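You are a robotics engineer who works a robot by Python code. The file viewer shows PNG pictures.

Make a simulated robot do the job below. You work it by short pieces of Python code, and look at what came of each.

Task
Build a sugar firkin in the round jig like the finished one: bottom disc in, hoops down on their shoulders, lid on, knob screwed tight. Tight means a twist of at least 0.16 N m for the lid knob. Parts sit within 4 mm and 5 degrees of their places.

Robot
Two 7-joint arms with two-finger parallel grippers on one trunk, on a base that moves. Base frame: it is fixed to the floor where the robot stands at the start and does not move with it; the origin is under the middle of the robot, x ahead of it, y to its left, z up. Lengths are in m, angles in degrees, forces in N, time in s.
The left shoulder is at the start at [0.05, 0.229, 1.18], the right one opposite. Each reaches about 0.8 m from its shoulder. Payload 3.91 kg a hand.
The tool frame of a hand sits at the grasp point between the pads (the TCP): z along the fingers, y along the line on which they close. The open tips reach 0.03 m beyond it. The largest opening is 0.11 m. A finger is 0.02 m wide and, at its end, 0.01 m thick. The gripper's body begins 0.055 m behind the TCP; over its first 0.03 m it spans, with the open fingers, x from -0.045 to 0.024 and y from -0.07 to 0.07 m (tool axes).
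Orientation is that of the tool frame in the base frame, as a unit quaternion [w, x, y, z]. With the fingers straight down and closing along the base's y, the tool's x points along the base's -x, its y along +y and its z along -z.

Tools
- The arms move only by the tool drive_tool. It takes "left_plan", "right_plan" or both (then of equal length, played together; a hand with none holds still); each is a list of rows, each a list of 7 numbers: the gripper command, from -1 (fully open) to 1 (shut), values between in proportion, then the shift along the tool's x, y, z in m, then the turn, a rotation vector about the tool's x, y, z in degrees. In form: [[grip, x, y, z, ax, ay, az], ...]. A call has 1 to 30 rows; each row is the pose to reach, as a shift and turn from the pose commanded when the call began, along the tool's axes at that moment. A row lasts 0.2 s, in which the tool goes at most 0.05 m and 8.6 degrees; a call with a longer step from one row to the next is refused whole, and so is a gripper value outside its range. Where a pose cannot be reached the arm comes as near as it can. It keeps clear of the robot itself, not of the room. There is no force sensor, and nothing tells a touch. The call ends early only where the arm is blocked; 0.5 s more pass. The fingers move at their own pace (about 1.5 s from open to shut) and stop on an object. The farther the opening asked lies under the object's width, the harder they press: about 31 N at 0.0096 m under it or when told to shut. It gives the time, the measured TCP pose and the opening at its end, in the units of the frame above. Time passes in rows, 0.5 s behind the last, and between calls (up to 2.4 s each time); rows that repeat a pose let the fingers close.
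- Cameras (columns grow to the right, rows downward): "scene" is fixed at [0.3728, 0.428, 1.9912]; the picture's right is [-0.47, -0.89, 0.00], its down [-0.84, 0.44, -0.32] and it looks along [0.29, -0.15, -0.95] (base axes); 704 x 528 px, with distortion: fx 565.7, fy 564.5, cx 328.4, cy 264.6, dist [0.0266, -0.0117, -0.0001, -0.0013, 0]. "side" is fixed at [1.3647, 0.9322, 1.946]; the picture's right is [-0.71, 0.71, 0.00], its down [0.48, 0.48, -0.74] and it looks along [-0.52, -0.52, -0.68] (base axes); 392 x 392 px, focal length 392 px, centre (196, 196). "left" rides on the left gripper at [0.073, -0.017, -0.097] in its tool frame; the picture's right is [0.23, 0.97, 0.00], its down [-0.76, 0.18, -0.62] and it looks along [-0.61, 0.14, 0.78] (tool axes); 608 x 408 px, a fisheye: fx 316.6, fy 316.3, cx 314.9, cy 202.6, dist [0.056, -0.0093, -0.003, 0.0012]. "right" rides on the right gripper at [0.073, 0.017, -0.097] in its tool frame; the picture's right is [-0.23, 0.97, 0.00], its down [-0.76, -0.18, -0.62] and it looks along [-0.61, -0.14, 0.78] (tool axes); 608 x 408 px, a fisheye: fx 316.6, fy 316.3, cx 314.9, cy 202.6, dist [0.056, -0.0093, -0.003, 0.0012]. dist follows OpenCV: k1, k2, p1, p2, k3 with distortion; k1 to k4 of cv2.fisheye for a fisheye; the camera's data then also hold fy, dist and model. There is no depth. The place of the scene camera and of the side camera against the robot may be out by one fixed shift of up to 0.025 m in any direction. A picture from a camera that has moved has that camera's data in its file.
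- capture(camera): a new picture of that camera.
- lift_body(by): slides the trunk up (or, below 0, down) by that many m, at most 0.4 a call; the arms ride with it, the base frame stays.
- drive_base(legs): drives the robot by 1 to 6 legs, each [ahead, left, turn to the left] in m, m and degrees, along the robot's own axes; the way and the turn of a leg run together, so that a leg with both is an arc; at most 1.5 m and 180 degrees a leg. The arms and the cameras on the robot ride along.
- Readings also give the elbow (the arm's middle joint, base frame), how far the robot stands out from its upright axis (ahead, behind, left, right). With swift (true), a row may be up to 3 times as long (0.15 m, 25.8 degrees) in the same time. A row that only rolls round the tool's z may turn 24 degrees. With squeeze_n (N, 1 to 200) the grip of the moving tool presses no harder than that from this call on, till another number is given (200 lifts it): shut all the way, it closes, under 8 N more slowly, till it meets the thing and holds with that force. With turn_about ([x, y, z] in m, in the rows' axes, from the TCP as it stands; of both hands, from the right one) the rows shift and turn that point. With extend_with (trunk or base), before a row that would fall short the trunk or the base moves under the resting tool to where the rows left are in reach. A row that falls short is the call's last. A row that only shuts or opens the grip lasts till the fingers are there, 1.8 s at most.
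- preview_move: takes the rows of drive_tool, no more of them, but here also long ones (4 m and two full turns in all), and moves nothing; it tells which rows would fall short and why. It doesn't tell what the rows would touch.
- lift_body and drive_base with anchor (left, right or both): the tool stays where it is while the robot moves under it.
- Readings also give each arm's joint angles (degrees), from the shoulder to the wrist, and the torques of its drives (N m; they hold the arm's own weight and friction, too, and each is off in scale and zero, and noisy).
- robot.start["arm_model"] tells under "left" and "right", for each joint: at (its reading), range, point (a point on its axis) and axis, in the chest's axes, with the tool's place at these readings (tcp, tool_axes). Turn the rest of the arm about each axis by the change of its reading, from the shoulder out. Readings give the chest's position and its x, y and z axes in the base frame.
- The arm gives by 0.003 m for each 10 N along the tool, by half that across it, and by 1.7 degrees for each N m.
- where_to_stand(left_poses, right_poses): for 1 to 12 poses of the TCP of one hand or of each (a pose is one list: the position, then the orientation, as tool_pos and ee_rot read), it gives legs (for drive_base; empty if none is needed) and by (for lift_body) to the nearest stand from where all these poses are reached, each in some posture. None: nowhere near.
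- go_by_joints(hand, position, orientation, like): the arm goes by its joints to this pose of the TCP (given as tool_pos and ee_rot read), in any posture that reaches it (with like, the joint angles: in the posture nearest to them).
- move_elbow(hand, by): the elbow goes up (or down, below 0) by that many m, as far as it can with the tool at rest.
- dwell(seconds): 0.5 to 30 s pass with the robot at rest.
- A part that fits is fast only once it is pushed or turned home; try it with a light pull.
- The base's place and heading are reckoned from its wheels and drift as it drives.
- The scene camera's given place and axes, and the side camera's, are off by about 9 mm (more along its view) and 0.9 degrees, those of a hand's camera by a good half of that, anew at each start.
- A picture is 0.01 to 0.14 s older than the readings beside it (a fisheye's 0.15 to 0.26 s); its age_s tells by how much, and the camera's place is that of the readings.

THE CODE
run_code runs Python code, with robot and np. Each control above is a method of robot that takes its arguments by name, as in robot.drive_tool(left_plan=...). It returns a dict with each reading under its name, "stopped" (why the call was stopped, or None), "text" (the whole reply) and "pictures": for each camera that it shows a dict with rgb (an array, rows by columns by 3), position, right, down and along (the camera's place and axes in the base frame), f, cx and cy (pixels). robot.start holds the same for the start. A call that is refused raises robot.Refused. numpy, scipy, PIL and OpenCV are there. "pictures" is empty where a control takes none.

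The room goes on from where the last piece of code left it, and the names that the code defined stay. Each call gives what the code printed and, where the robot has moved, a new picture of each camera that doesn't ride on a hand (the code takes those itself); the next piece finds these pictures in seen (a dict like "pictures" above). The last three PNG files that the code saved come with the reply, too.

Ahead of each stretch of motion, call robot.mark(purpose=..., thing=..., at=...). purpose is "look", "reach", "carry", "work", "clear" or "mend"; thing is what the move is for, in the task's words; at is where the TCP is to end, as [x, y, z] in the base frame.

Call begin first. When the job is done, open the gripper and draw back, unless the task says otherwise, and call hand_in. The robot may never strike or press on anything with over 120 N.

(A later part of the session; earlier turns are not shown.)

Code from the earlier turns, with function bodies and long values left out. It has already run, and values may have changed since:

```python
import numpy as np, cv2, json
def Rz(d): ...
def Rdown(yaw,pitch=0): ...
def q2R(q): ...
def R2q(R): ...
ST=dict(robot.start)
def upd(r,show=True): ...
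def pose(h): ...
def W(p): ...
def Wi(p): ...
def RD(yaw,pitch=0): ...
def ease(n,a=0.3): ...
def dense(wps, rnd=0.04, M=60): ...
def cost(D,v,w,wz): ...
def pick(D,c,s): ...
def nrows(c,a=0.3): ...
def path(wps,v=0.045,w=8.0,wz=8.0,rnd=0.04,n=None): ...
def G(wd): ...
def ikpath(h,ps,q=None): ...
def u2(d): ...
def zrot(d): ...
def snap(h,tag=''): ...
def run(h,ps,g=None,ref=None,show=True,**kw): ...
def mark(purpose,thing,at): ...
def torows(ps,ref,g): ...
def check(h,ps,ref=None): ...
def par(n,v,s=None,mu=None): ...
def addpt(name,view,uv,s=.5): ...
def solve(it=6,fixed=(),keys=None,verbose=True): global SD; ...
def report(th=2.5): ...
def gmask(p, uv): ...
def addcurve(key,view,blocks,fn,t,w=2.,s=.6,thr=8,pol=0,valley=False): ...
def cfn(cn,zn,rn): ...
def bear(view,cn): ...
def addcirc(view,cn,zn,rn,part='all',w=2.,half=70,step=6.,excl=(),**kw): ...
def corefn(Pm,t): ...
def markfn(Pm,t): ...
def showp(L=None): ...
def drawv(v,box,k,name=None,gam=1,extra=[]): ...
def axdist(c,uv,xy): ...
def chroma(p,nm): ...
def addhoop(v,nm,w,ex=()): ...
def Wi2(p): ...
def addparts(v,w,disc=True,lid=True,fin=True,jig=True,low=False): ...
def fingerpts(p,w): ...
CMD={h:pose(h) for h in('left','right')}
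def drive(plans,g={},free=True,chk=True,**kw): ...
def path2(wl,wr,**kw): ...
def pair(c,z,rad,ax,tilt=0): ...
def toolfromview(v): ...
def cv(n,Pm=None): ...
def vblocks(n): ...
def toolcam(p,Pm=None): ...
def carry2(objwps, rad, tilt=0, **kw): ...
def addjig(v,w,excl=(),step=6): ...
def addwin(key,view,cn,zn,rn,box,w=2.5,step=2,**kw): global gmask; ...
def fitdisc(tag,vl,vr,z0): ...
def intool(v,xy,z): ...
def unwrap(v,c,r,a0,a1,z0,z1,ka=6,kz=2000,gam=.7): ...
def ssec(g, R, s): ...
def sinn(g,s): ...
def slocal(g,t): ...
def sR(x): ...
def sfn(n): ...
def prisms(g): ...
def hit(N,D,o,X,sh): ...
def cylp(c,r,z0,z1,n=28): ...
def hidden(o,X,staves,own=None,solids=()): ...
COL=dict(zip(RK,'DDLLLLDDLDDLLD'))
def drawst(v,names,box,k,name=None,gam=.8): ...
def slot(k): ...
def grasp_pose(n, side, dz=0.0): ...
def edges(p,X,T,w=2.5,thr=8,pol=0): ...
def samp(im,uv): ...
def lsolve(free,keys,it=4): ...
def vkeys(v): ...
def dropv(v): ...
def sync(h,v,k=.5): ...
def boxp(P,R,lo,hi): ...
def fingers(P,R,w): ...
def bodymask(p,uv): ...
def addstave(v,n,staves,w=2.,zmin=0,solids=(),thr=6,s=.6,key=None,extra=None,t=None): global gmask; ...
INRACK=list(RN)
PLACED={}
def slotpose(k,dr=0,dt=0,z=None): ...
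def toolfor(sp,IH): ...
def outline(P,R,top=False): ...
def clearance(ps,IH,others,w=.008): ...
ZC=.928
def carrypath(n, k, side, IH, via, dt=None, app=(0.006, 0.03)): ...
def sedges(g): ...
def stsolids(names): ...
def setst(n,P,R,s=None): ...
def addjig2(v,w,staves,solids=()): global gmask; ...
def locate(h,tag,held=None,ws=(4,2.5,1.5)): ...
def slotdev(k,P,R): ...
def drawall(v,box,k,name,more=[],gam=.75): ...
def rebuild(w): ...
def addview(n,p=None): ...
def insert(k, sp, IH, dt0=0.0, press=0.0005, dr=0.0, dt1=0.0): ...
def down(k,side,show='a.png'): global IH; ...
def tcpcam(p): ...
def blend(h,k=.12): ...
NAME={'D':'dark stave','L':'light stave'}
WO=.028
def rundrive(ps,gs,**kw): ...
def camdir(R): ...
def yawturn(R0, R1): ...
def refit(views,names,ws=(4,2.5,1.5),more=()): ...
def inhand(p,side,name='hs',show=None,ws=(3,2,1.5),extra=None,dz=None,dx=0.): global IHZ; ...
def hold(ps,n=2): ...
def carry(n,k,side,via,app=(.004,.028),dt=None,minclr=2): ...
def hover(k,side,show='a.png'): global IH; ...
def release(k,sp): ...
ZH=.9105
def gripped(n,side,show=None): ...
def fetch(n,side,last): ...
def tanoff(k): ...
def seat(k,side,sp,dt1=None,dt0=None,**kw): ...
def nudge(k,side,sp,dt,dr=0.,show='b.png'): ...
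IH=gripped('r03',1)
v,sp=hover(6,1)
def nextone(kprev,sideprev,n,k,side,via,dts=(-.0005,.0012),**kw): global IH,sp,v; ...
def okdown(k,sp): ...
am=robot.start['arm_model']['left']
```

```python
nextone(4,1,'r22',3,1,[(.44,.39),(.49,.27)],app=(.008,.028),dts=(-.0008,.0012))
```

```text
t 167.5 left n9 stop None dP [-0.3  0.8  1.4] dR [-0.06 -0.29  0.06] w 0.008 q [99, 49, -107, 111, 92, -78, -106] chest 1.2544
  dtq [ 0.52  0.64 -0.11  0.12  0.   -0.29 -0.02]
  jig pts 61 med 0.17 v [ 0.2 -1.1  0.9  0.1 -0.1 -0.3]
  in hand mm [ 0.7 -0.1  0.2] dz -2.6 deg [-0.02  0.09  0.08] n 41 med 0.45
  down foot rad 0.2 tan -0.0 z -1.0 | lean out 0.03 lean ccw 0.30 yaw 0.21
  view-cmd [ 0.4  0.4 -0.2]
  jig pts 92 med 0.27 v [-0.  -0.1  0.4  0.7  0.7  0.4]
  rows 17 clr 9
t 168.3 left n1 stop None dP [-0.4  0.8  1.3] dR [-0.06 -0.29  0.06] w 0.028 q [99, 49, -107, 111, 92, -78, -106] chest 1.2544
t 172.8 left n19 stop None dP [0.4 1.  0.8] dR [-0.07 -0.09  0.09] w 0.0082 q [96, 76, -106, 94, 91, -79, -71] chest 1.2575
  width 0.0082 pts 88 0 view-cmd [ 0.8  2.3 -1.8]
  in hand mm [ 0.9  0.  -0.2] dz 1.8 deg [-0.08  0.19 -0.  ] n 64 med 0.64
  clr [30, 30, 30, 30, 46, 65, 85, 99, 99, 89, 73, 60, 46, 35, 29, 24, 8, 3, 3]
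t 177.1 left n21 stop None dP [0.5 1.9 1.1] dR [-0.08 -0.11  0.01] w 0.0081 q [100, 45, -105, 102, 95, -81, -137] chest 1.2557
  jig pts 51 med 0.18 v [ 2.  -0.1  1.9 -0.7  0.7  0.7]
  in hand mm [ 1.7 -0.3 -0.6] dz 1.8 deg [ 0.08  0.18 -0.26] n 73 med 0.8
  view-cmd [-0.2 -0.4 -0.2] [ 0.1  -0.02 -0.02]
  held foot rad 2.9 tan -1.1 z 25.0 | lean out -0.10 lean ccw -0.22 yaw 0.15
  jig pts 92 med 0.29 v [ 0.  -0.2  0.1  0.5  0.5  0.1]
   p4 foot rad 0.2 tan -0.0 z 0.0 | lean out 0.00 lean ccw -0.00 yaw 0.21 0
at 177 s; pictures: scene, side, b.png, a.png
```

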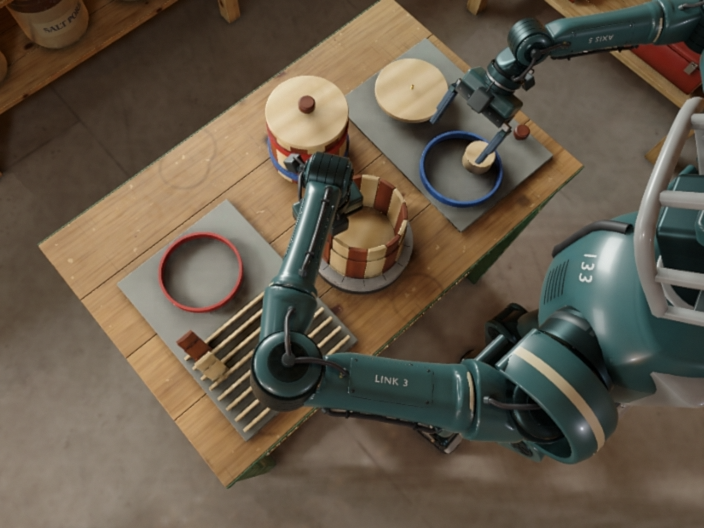

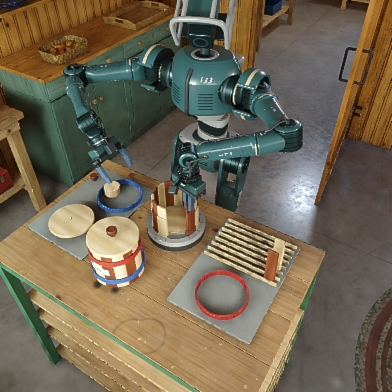

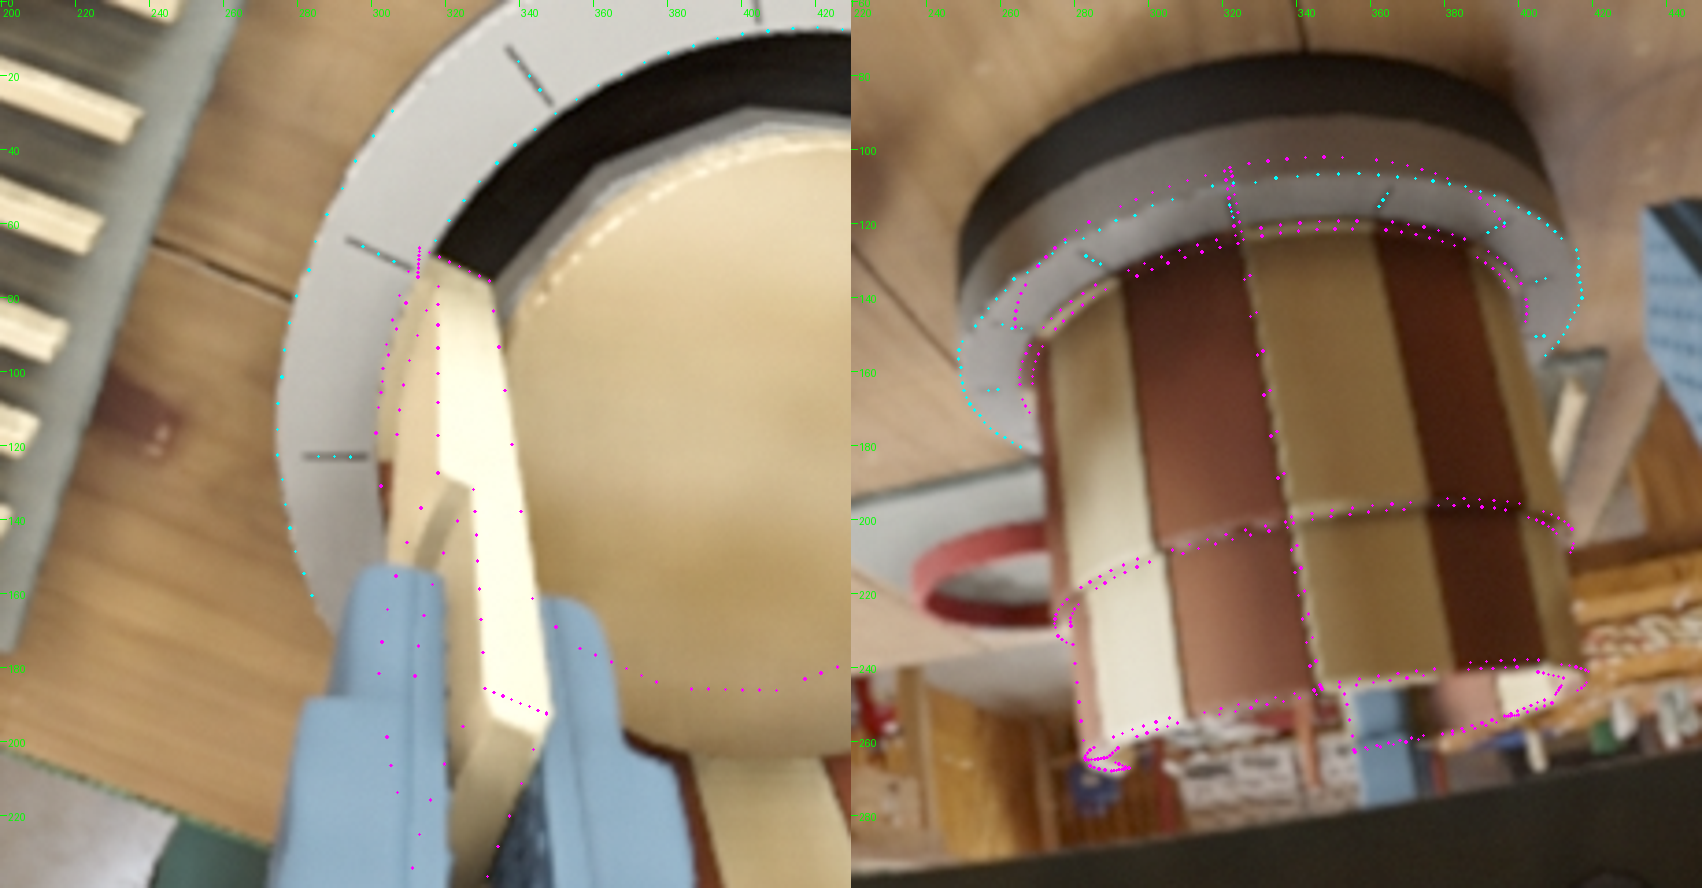

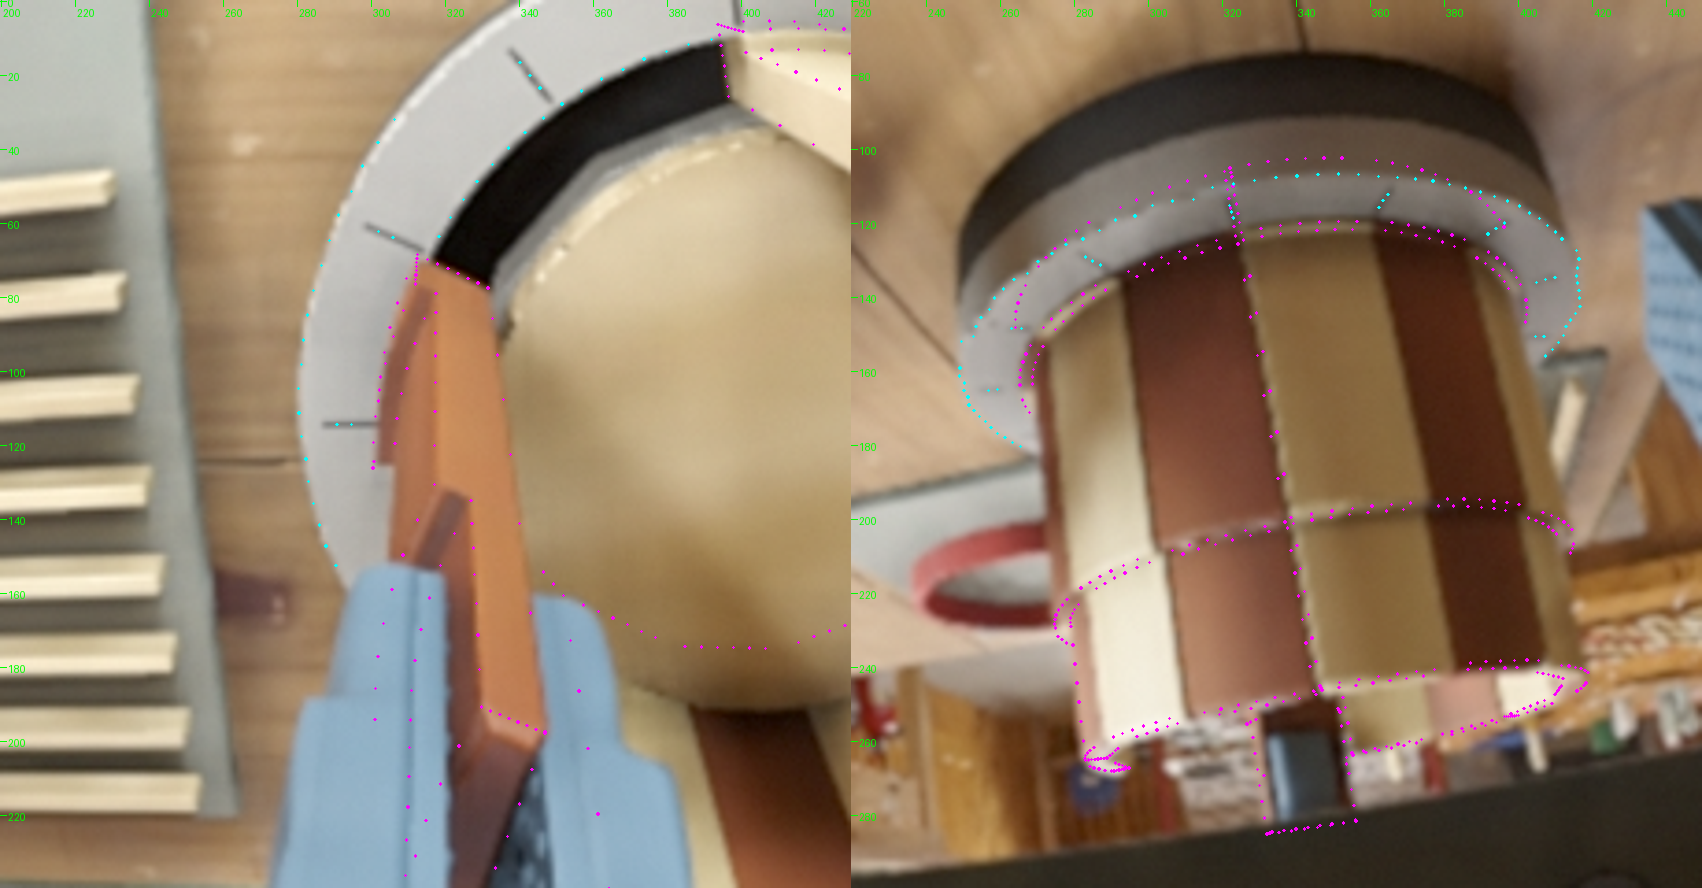

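```python
IHZ=-.0012
v,sp=hover(3,1,show=None)
v,sp=seat(3,1,sp,dt0=-.0006,dt1=.0014,show='b.png')
```

```text
jig pts 51 med 0.23 v [ 2.  -0.1  1.8 -0.8  0.7  0.7]
  in hand mm [ 2.6 -0.1 -0.3] dz -1.2 deg [ 0.02  0.09 -0.15] n 77 med 0.59
  view-cmd [-0.1 -0.1 -0. ] [ 0.03 -0.01 -0.01]
  held foot rad 2.8 tan -0.2 z 22.3 | lean out -0.18 lean ccw -0.11 yaw 0.08
  jig pts 91 med 0.23 v [-0.  -0.2 -0.1  0.6  0.5  0.4]
   p4 foot rad 0.2 tan -0.0 z 0.0 | lean out 0.00 lean ccw -0.00 yaw 0.21 0
t 179.2 left n9 stop None dP [-0.2  0.5  0.6] dR [0.03 0.04 0.11] w 0.0081 q [97, 45, -106, 103, 92, -79, -136] chest 1.2557
  dtq [ 0.48 -0.41  0.05  0.44  0.13 -0.18  0.09]
  jig pts 52 med 0.18 v [ 1.1 -1.2  1.1  0.1  0.6 -0.3]
  in hand mm [ 2.1 -0.2 -0.1] dz -1.2 deg [-0.01  0.07  0.03] n 36 med 0.52
  down foot rad -0.2 tan 1.3 z -1.5 | lean out -0.17 lean ccw 0.15 yaw 0.04
  view-cmd [-0.1 -0.5 -0.6]
  jig pts 93 med 0.29 v [ 0.1  0.1 -0.1  1.   0.7  0.4]
at 179 s; pictures: scene, side, b.png
```

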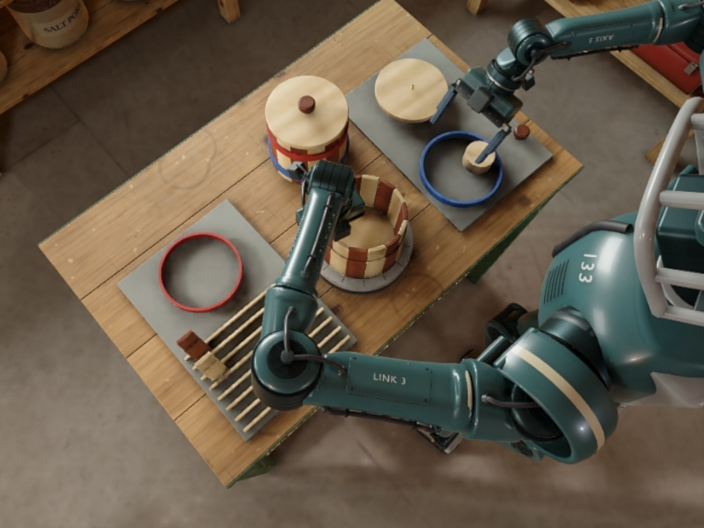

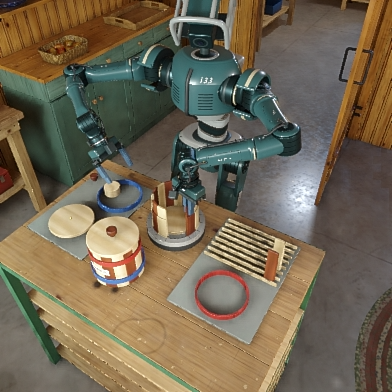

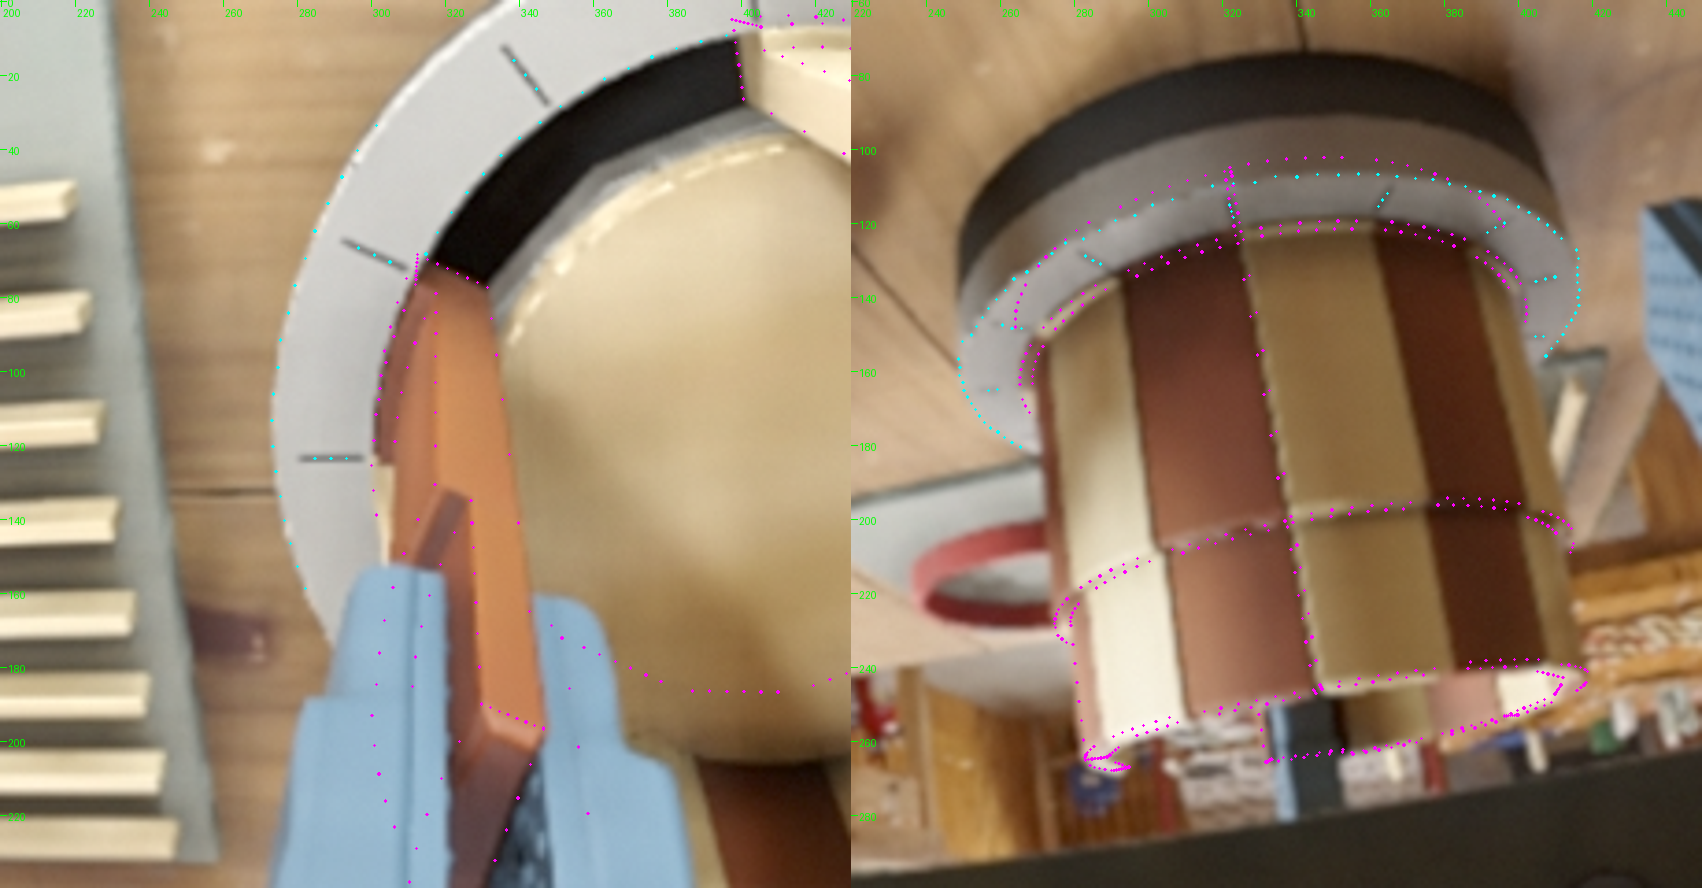

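```python
def split2(wps,**kw):
    # one flowing path cut into two calls of at most 30 rows
    D=dense(wps,kw.pop('rnd'));c=cost(D,kw['v'],kw['w'],kw['wz']);out=[]
    for a_,b in((0,.55),(.55,1)):
        n=nrows(c*(b-a_));out.append([pick(D,c,(a_+s*(b-a_))*c[-1]) for s in ease(n,min(.3,3/n))])
    return out
def fetch2(n,side,last,go=True):
    P0_,R0=CMD['left'];Pg,Rg=grasp_pose(n,side);zt=max(P0_[2],Pg[2])+.054;dy=yawturn(R0,Rg)
    w1=(np.r_[P0_[:2],zt],R0);w2=(np.r_[Pg[:2],zt-.008],Rg,zrot(dy))
    ends=lambda p:.012 if np.linalg.norm(p-Pg)<.015 else .022 if p[2]<zt-.02 else .045
    A,B=split2([CMD['left'],w1,w2,(Pg,Rg)],v=ends,w=8.4,wz=8.4,rnd=.010)
    c=clearance([CMD['left']]+A+B,None,INRACK+list(PLACED.values()),WO);print('  rows',len(A),len(B),'clr',min(c),'dy',dy);assert min(c)>=4 and len(A)<=30 and len(B)<=28
    print(ikpath('left',A+B)[[len(A),-1]].round(0))
    if not go: return
    mark('clear',last,w1[0]);rundrive([CMD['left']],G(WO),chk=False,free=False)
    mark('reach',NAME[COL[n[1:]]],Pg)
    rundrive(A,G(WO),free=False)
    rundrive(B+[B[-1]]*2,[G(WO)]*(len(B)+1)+[1],free=False)
    INRACK.remove(n)
okdown(3,sp);release(3,sp)
fetch2('r33',-1,'dark stave')
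IH=gripped('r33',-1,show='a.png')
```

```text
rows 24 20 clr 9 dy 283.62307369257945
[[ 107.   65. -110.   92.   97.  -85.   -2.    0.]
 [ 100.   67. -115.   70.   99.  -76.   92.    0.]]
t 180.0 left n1 stop None dP [-0.2  0.5  0.6] dR [0.03 0.04 0.11] w 0.0278 q [97, 45, -106, 103, 92, -79, -136] chest 1.2557
t 185.2 left n24 stop None dP [1.  1.6 1.1] dR [-0.11  0.01 -0.09] w 0.0278 q [108, 64, -111, 92, 98, -85, -4] chest 1.2556
t 190.2 left n22 stop None dP [0.9 1.  0.1] dR [-0.16 -0.02 -0.07] w 0.0083 q [100, 66, -115, 70, 100, -76, 92] chest 1.2555
  width 0.0083 pts 52 0 view-cmd [0.7 2.  0.1]
  in hand mm [-0.   0.2 -0.4] dz -0.0 deg [-0.06  0.18 -0.47] n 60 med 0.55
at 190 s; pictures: scene, side, a.png
```

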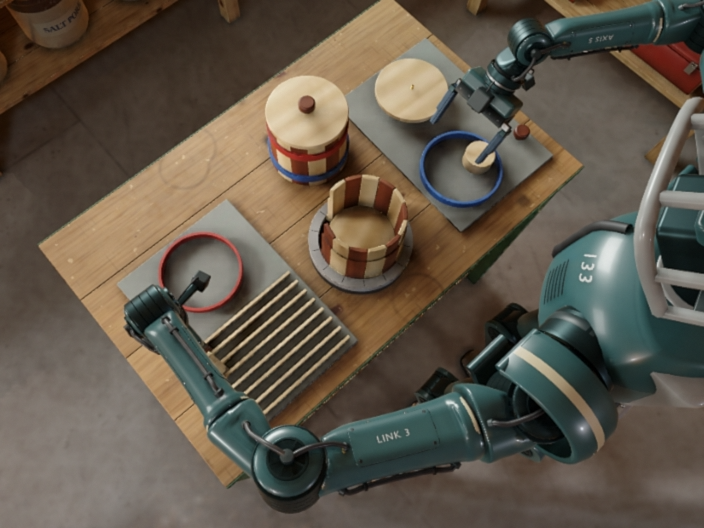

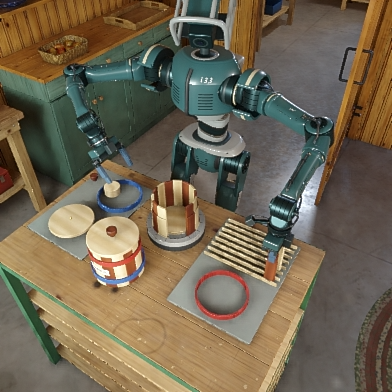

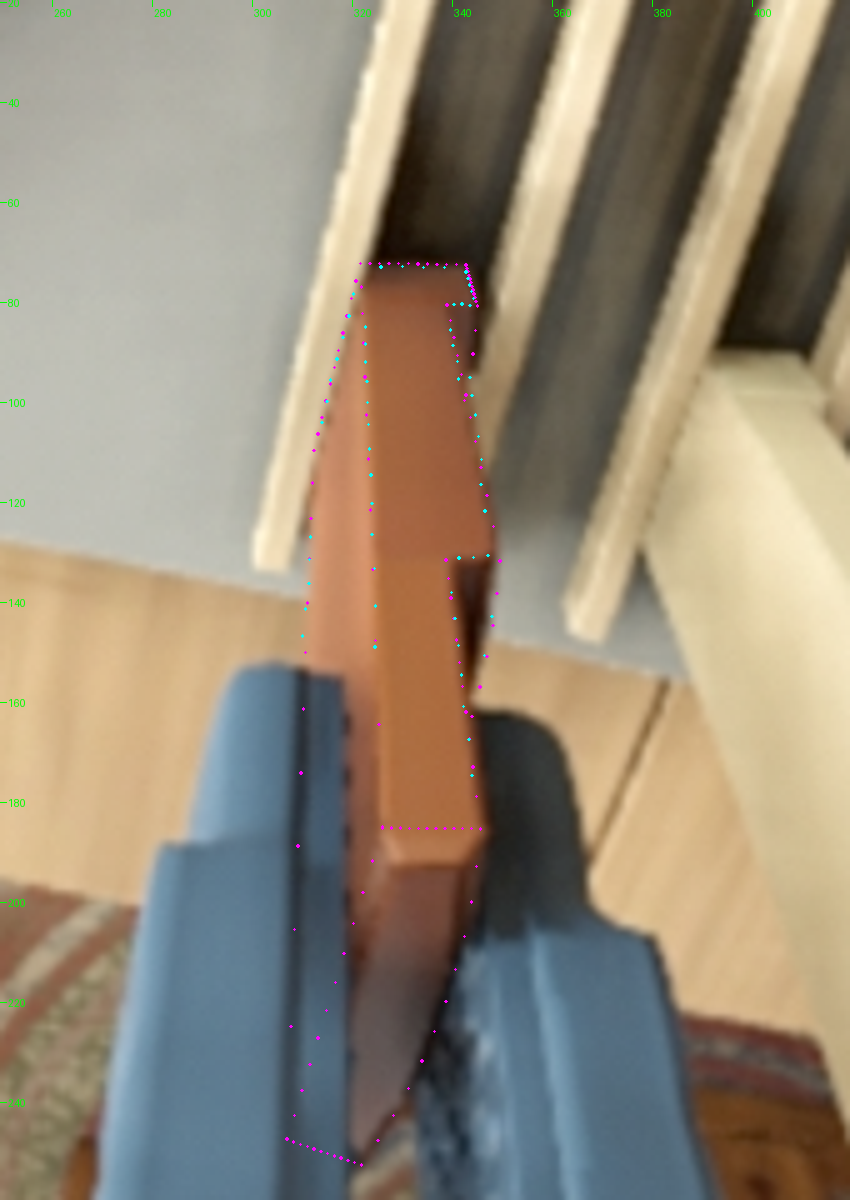

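```python
print(ZC,ZH)
ps=carrypath('r33',1,-1,IH,[(.49,.44),(.55,.26)],app=(.028,.012));print(len(ps),clearance([CMD['left']]+ps,IH,INRACK+list(PLACED.values())));print(ikpath('left',ps)[::4].round(0))
carry('r33',1,-1,[(.49,.44),(.55,.26)],app=(.028,.012));v,sp=hover(1,-1)
```

```text
0.928 0.9105
26 [25, 25, 25, 25, 34, 37, 45, 57, 72, 89, 99, 99, 99, 99, 99, 99, 89, 79, 68, 57, 47, 32, 15, 6, 2, 2]
[[ 101.   67. -115.   70.   99.  -77.   92.    0.]
 [ 107.   67. -113.   76.   98.  -85.   84.    0.]
 [ 107.   63. -112.   83.   98.  -84.   63.    0.]
 [ 104.   54. -110.   83.   99.  -83.   40.    0.]
 [ 102.   44. -108.   79.  100.  -82.   14.    0.]
 [ 101.   37. -106.   81.  100.  -83.   -9.    0.]
 [ 100.   34. -105.   88.   99.  -81.  -12.    0.]]
  clr [25, 25, 25, 25, 34, 37, 45, 57, 72, 89, 99, 99, 99, 99, 99, 99, 89, 79, 68, 57, 47, 32, 15, 6, 2, 2]
t 195.9 left n28 stop None dP [ 0.6 -1.1  0.8] dR [-0.31 -0.03  0.11] w 0.0082 q [100, 34, -106, 88, 99, -80, -12] chest 1.2549
  jig pts 29 med 0.22 v [ 0.9 -0.8  0.4  0.5  0.2  0.6]
  in hand mm [-0.2 -0.1 -0.4] dz -0.0 deg [-0.07 -0.04 -0.41] n 59 med 0.55
  view-cmd [0.2 0.2 0. ] [-0.29 -0.04  0.09]
  held foot rad 2.1 tan 1.3 z 25.6 | lean out 0.38 lean ccw 0.22 yaw 0.10
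  jig pts 89 med 0.22 v [ 0.2 -0.  -0.1  0.7  0.3  0.8]
   p0 foot rad -0.4 tan -0.4 z -0.3 | lean out -0.14 lean ccw -0.07 yaw 0.39 2
at 196 s; pictures: scene, side, a.png
```

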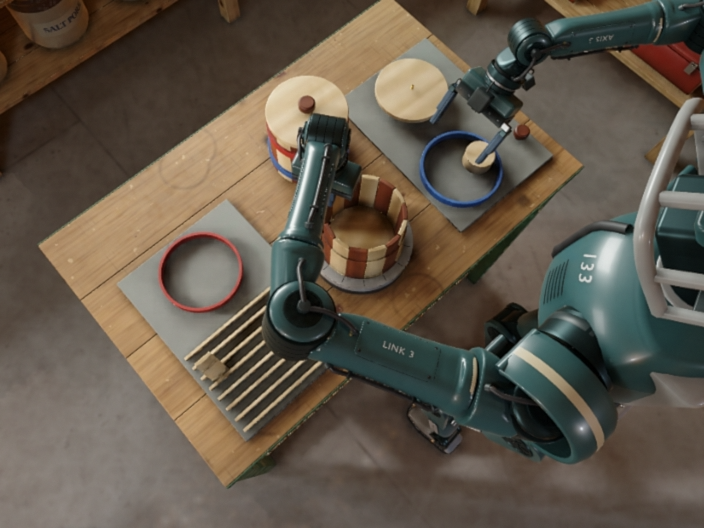

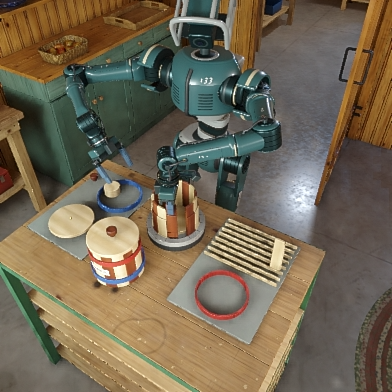

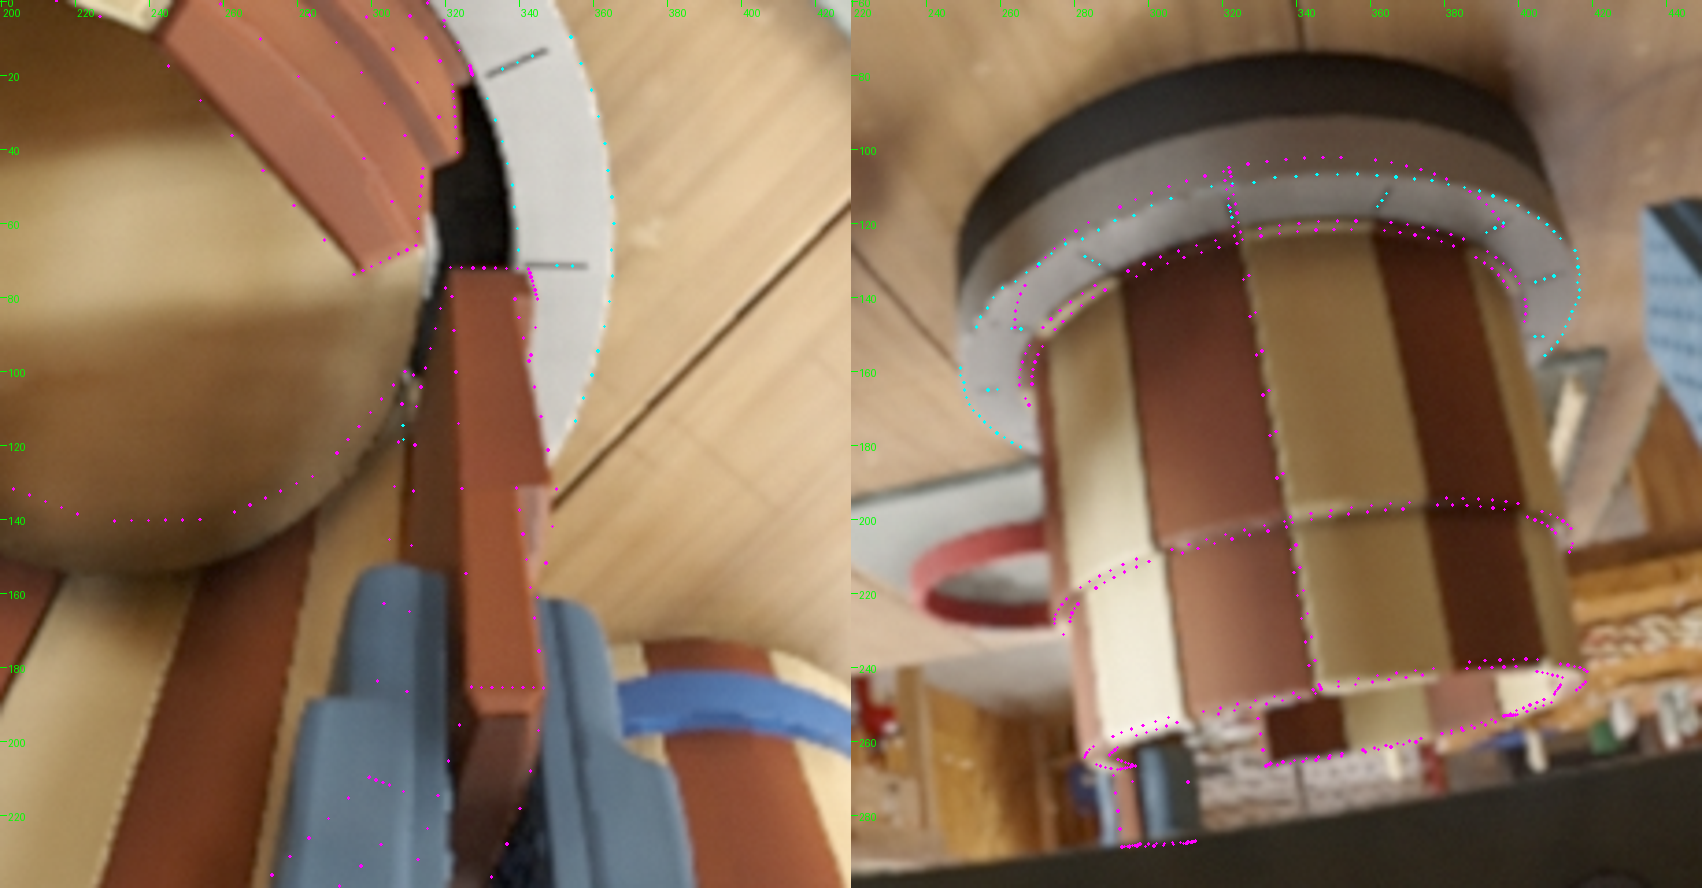

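```python
v,sp=seat(1,-1,sp,dt0=.0008,dt1=-.0014,show='b.png')
```

```text
t 198.1 left n10 stop None dP [0.3 0.9 0.6] dR [ 0.08 -0.23 -0.03] w 0.0082 q [97, 33, -107, 88, 96, -78, -11] chest 1.2549
  dtq [-0.04  0.4   0.01  0.52 -0.13  0.06  0.05]
  jig pts 30 med 0.24 v [ 0.4  0.2  1.  -0.3 -0.1  0.3]
  in hand mm [-0.9 -0.3 -0.2] dz -0.0 deg [-0.1  -0.15 -0.16] n 45 med 0.58
  down foot rad 0.8 tan -0.8 z -0.9 | lean out 0.00 lean ccw -0.17 yaw 0.11
  view-cmd [0.4 1.  0.1]
  jig pts 92 med 0.25 v [ 0.1 -0.1  0.4  0.7  0.6  0.3]
at 198 s; pictures: scene, side, b.png
```

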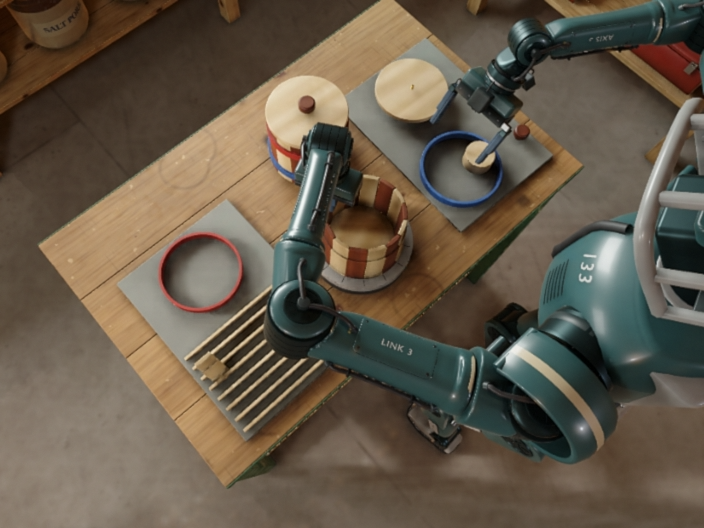

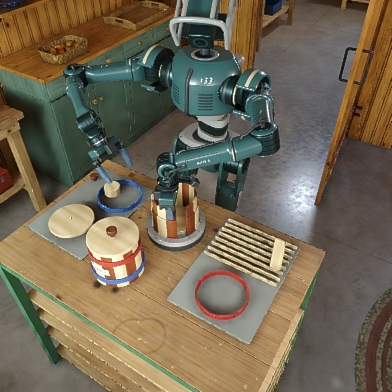

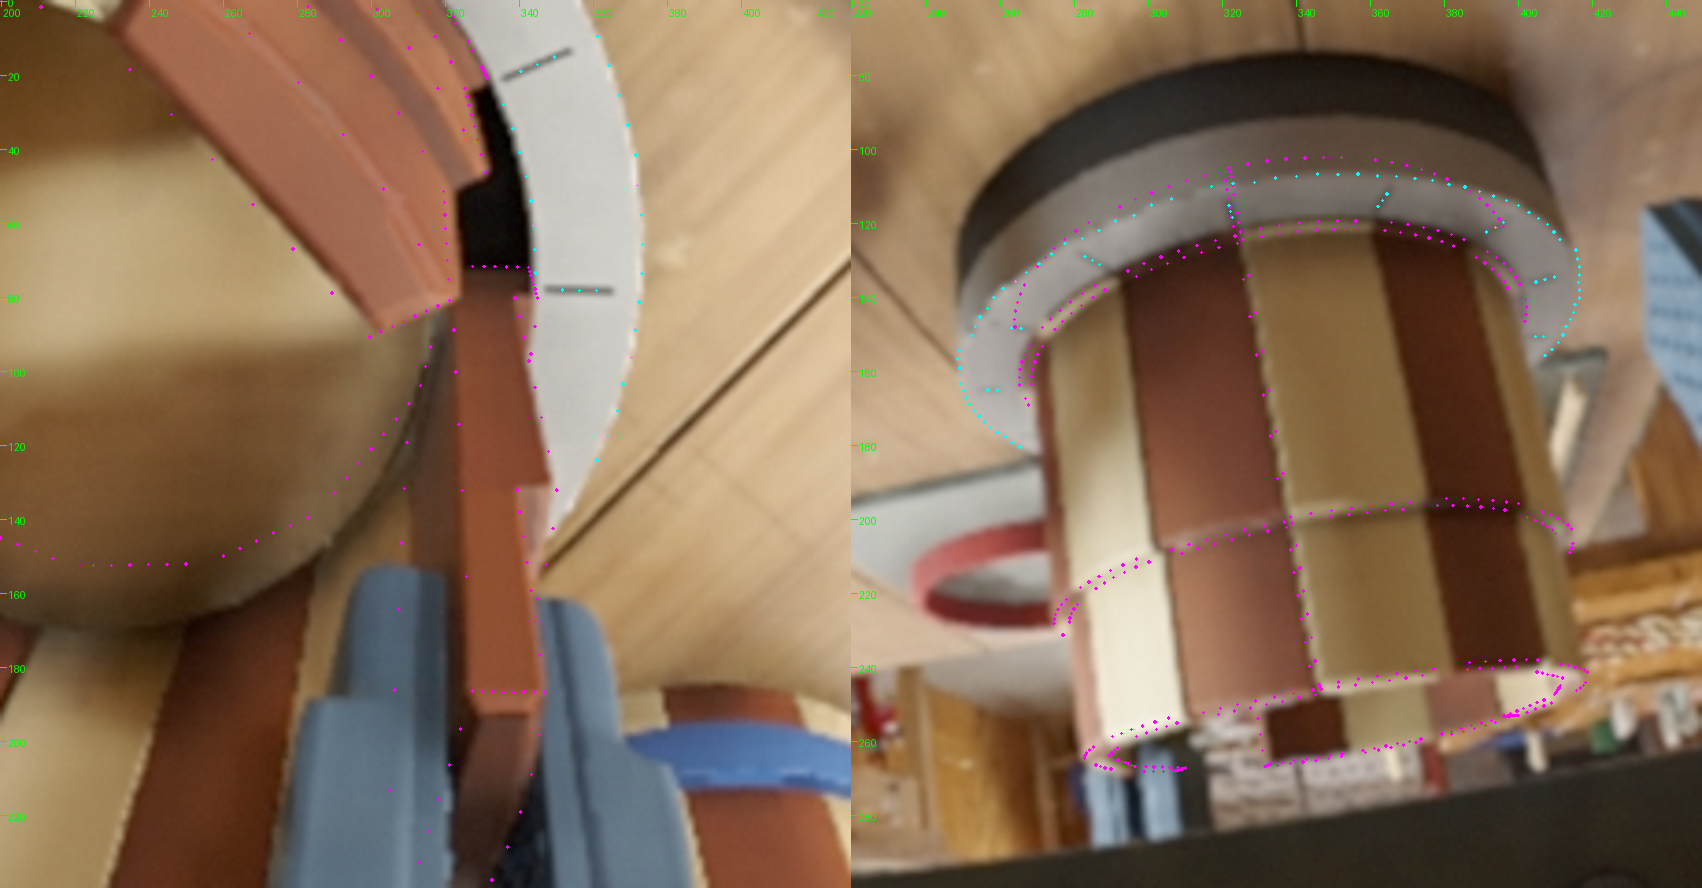

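```python
refit([v],['p3'],more=['held'])
okdown(1,sp);release(1,sp)
P0_,R0=CMD['left'];print(yawturn(R0,grasp_pose('r23',-1)[1]))
fetch('r23',-1,'dark stave')
p=snap('left','held r23');IH=inhand(p,-1,dz=-(pose('left')[0][2]-CMD['left'][0][2])*.7,show='a.png');print(ST['left_width'])
def lastpath(k,IH,via,dr=.009,dt=0.):
    P0_,R0=CMD['left'];sp0=(P0_+R0@IH[0],R0@IH[1]);ph0=np.degrees(np.arctan2(sp0[1][1,0],sp0[1][0,0]))%360;ph1=slot(k)%360
    pts=[sp0[0],np.r_[sp0[0][:2],ZC]]+[np.r_[W([*v,0])[:2],ZC] for v in via]+[slotpose(k,.05,dt,ZC)[0],slotpose(k,.025,dt,ZH+.006)[0],slotpose(k,dr,dt,ZH)[0]]
    L=np.r_[0,0,np.cumsum([np.linalg.norm(b-a_) for a_,b in zip(pts[1:-3],pts[2:-2])])];fr=np.r_[L/L[-1],1,1]
    wps=[CMD['left']]
    for i in range(1,len(pts)):
        M=Rz((ph1-ph0)*fr[i])@sp0[1] if fr[i]<1 else Rz(ph1)
        wps.append((*toolfor((pts[i],M),IH),zrot((ph1-ph0)*(fr[i]-fr[i-1]))))
    near=lambda p:.018 if np.linalg.norm(p-wps[0][0])<.03 else .012 if np.linalg.norm(p-wps[-1][0])<.03 else .04
    return path(wps,v=near,w=8.3,wz=8.3,rnd=[.025]+[.03]*len(via)+[.015,.008])
ps=lastpath(2,IH,[(.445,.44)],dr=.013);print(len(ps),clearance([CMD['left']]+ps,IH,list(PLACED.values())))
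```

```text
p3 foot rad -0.5 tan 1.2 z -0.2 | lean out 0.43 lean ccw -0.11 yaw -0.04 29
154.99709903913666
  rows 26 clr 8
t 198.8 left n1 stop None dP [0.3 0.9 0.5] dR [ 0.08 -0.23 -0.03] w 0.028 q [97, 33, -107, 88, 96, -78, -11] chest 1.2549
t 205.0 left n28 stop None dP [1.8 1.  3.8] dR [ 0.    0.   -0.07] w 0.0079 q [100, 78, -112, 84, 94, -78, 96] chest 1.2559
  in hand mm [-0.9  0.3 -0.3] dz -2.7 deg [-0.04 -0.04  0.05] n 59 med 0.75
0.0079
23 [99, 99, 99, 99, 99, 99, 99, 99, 99, 99, 99, 99, 99, 99, 86, 72, 59, 46, 34, 17, 7, 5, 4]
at 205 s; pictures: scene, side, a.png
```

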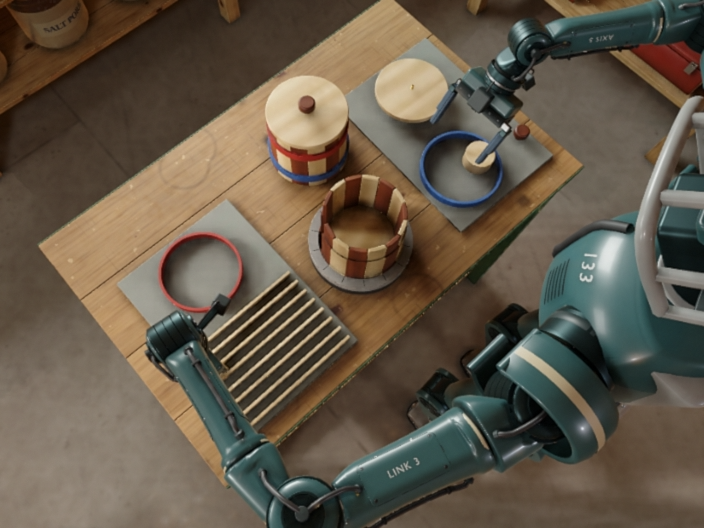

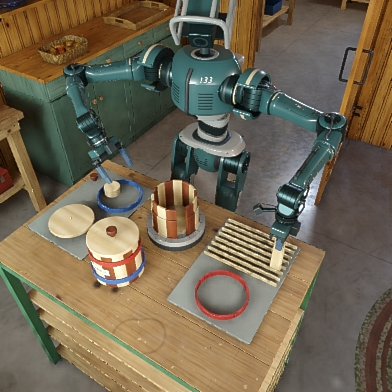

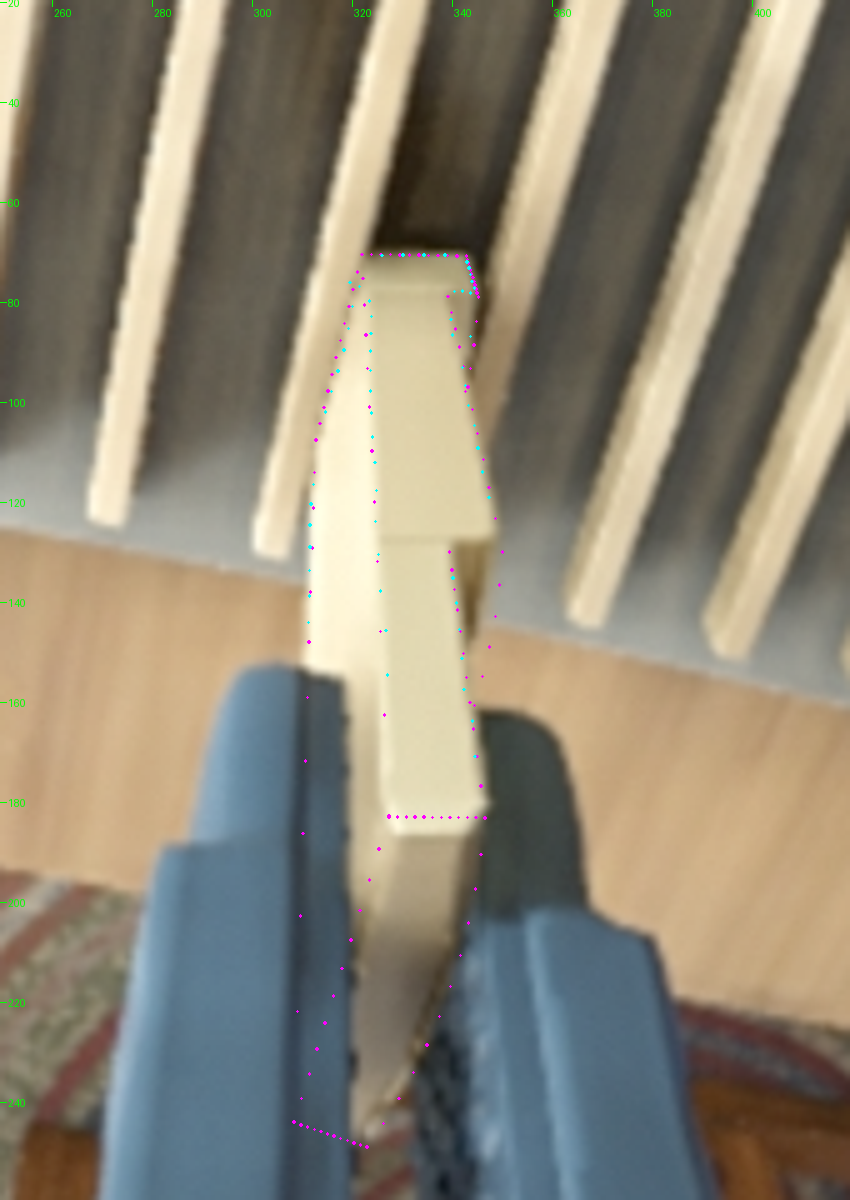

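```python
IH=inhand(p,-1,dz=-.0034)
ps=lastpath(2,IH,[(.445,.44)],dr=.012,dt=.0002)
mark('carry','light stave',toolfor(slotpose(2),IH)[0])
rundrive(hold(ps),1)
v,sp=hover(2,-1)
```

```text
in hand mm [-0.8  0.3 -0.6] dz -3.4 deg [-0.03  0.07 -0.3 ] n 63 med 0.79
t 210.1 left n25 stop None dP [1.5 0.9 1.1] dR [-0.01 -0.08  0.02] w 0.0079 q [102, 40, -107, 93, 99, -80, 12] chest 1.2551
  jig pts 17 med 0.17 v [ 0.1 -0.7  0.4  0.4 -0.1  0.1]
  in hand mm [-1.3 -0.1 -0.3] dz -3.4 deg [-0.01 -0.05 -0.19] n 59 med 0.57
  view-cmd [-0.3  1.1  0.7] [-0.08 -0.03  0.01]
  held foot rad 12.5 tan 1.1 z 26.5 | lean out 0.18 lean ccw -0.04 yaw 0.04
  jig pts 90 med 0.29 v [ 0.1 -0.   0.   0.8  0.5  0.6]
   p3 foot rad -0.3 tan 1.2 z 0.5 | lean out 0.28 lean ccw -0.28 yaw 0.17 41
   p1 foot rad 0.8 tan -0.8 z 0.0 | lean out -0.05 lean ccw -0.01 yaw 0.14 2
at 210 s; pictures: scene, side, a.png
```

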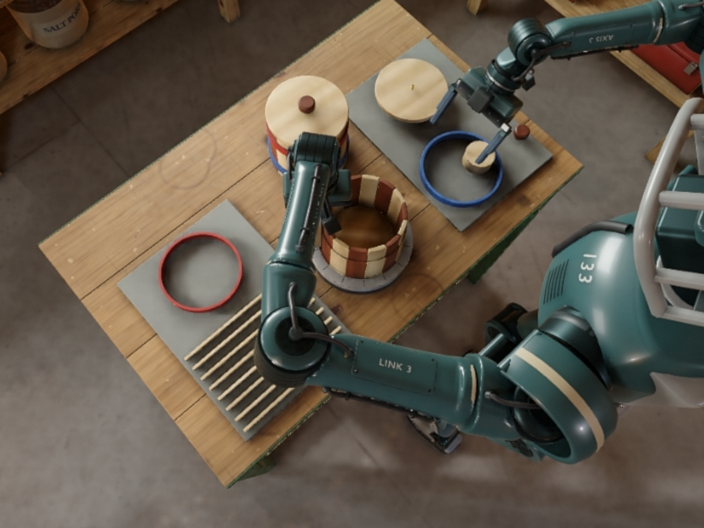

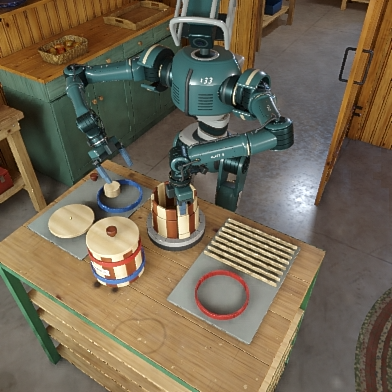

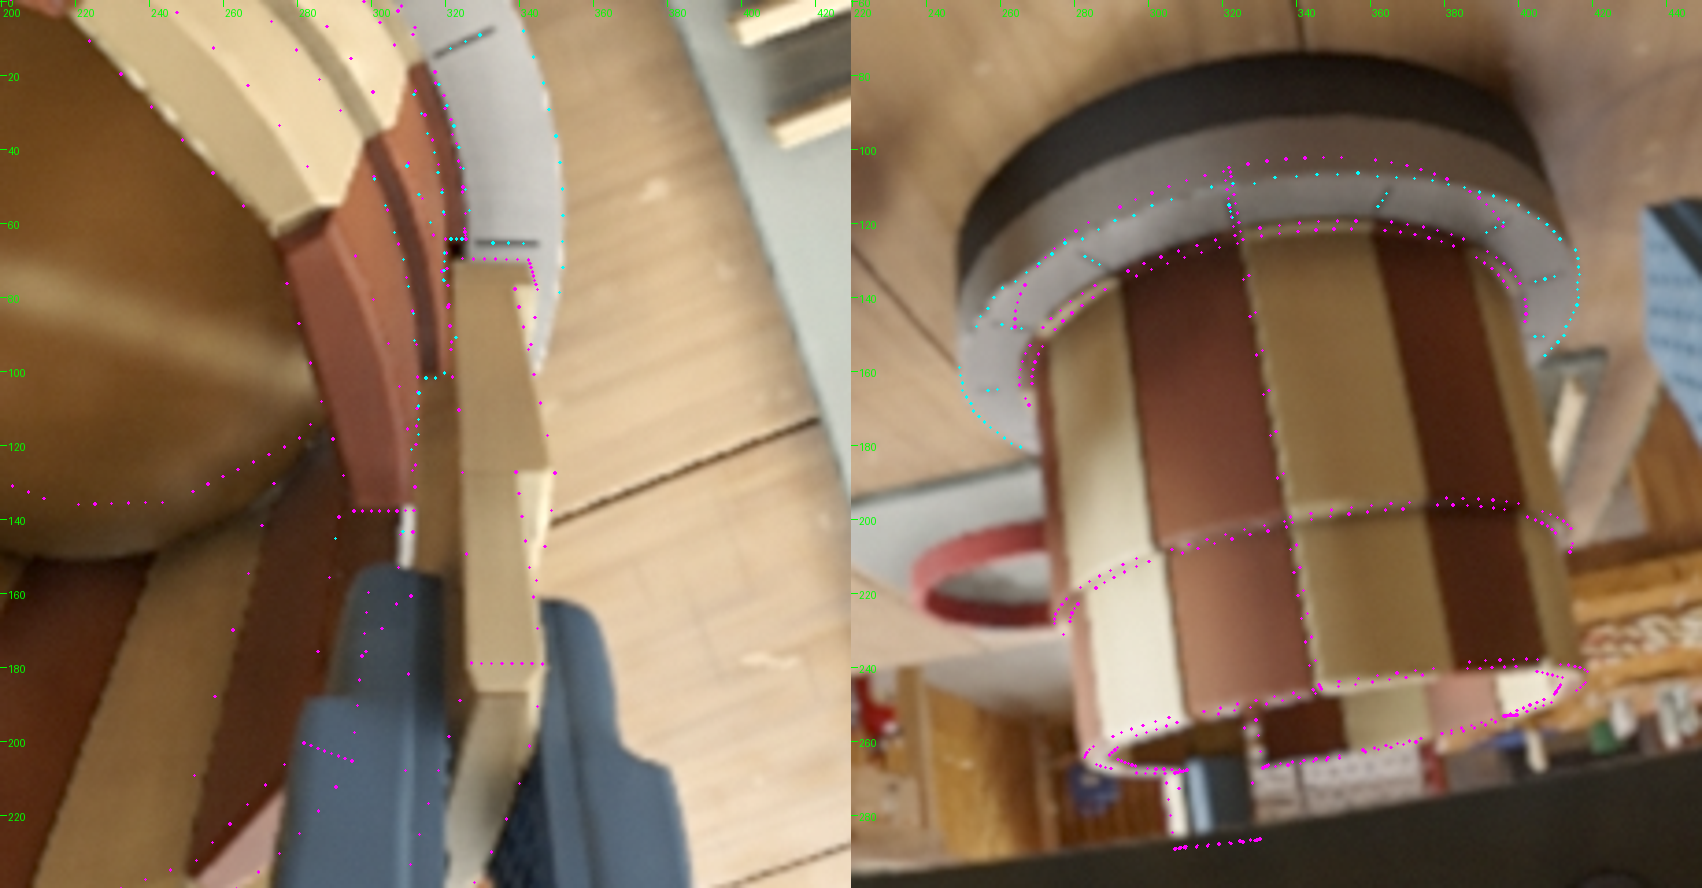

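```python
Pa,Ra=toolfor(sp,IH);Pc,Rc_=CMD['left']
def cmdS(s):
    P,R=toolfor(s,IH);return Pc+(P-Pa),R@Ra.T@Rc_
ps=path([CMD['left'],cmdS(slotpose(2,.007,.0001,ZH)),cmdS(slotpose(2,.0008,.0001,ZH-.001))],v=.003,rnd=.002)
rundrive(hold(ps,1),1,free=False)
v,sp=hover(2,-1)
```

```text
t 211.6 left n7 stop None dP [-0.6 -1.7  1.8] dR [0.01 0.03 0.05] w 0.0079 q [103, 39, -109, 95, 99, -79, 14] chest 1.2531
  jig pts 21 med 0.25 v [ 2.3 -0.6  0.6  0.3  1.3  0.8]
  in hand mm [-1.8 -0.4 -0.2] dz -3.4 deg [ 0.01 -0.18 -0.02] n 46 med 0.43
  view-cmd [-0.1  0.9  0.3] [0.03 0.01 0.05]
  held foot rad 1.1 tan 0.9 z 24.6 | lean out 0.09 lean ccw -0.21 yaw 0.06
  jig pts 92 med 0.23 v [ 0.  -0.3  0.1  0.4  0.3  0.3]
   p3 foot rad -0.1 tan 1.2 z 0.2 | lean out -0.12 lean ccw -0.08 yaw 0.12 19
   p1 foot rad 0.8 tan -0.8 z 0.0 | lean out -0.05 lean ccw -0.01 yaw 0.14 0
at 212 s; pictures: scene, side, a.png
```

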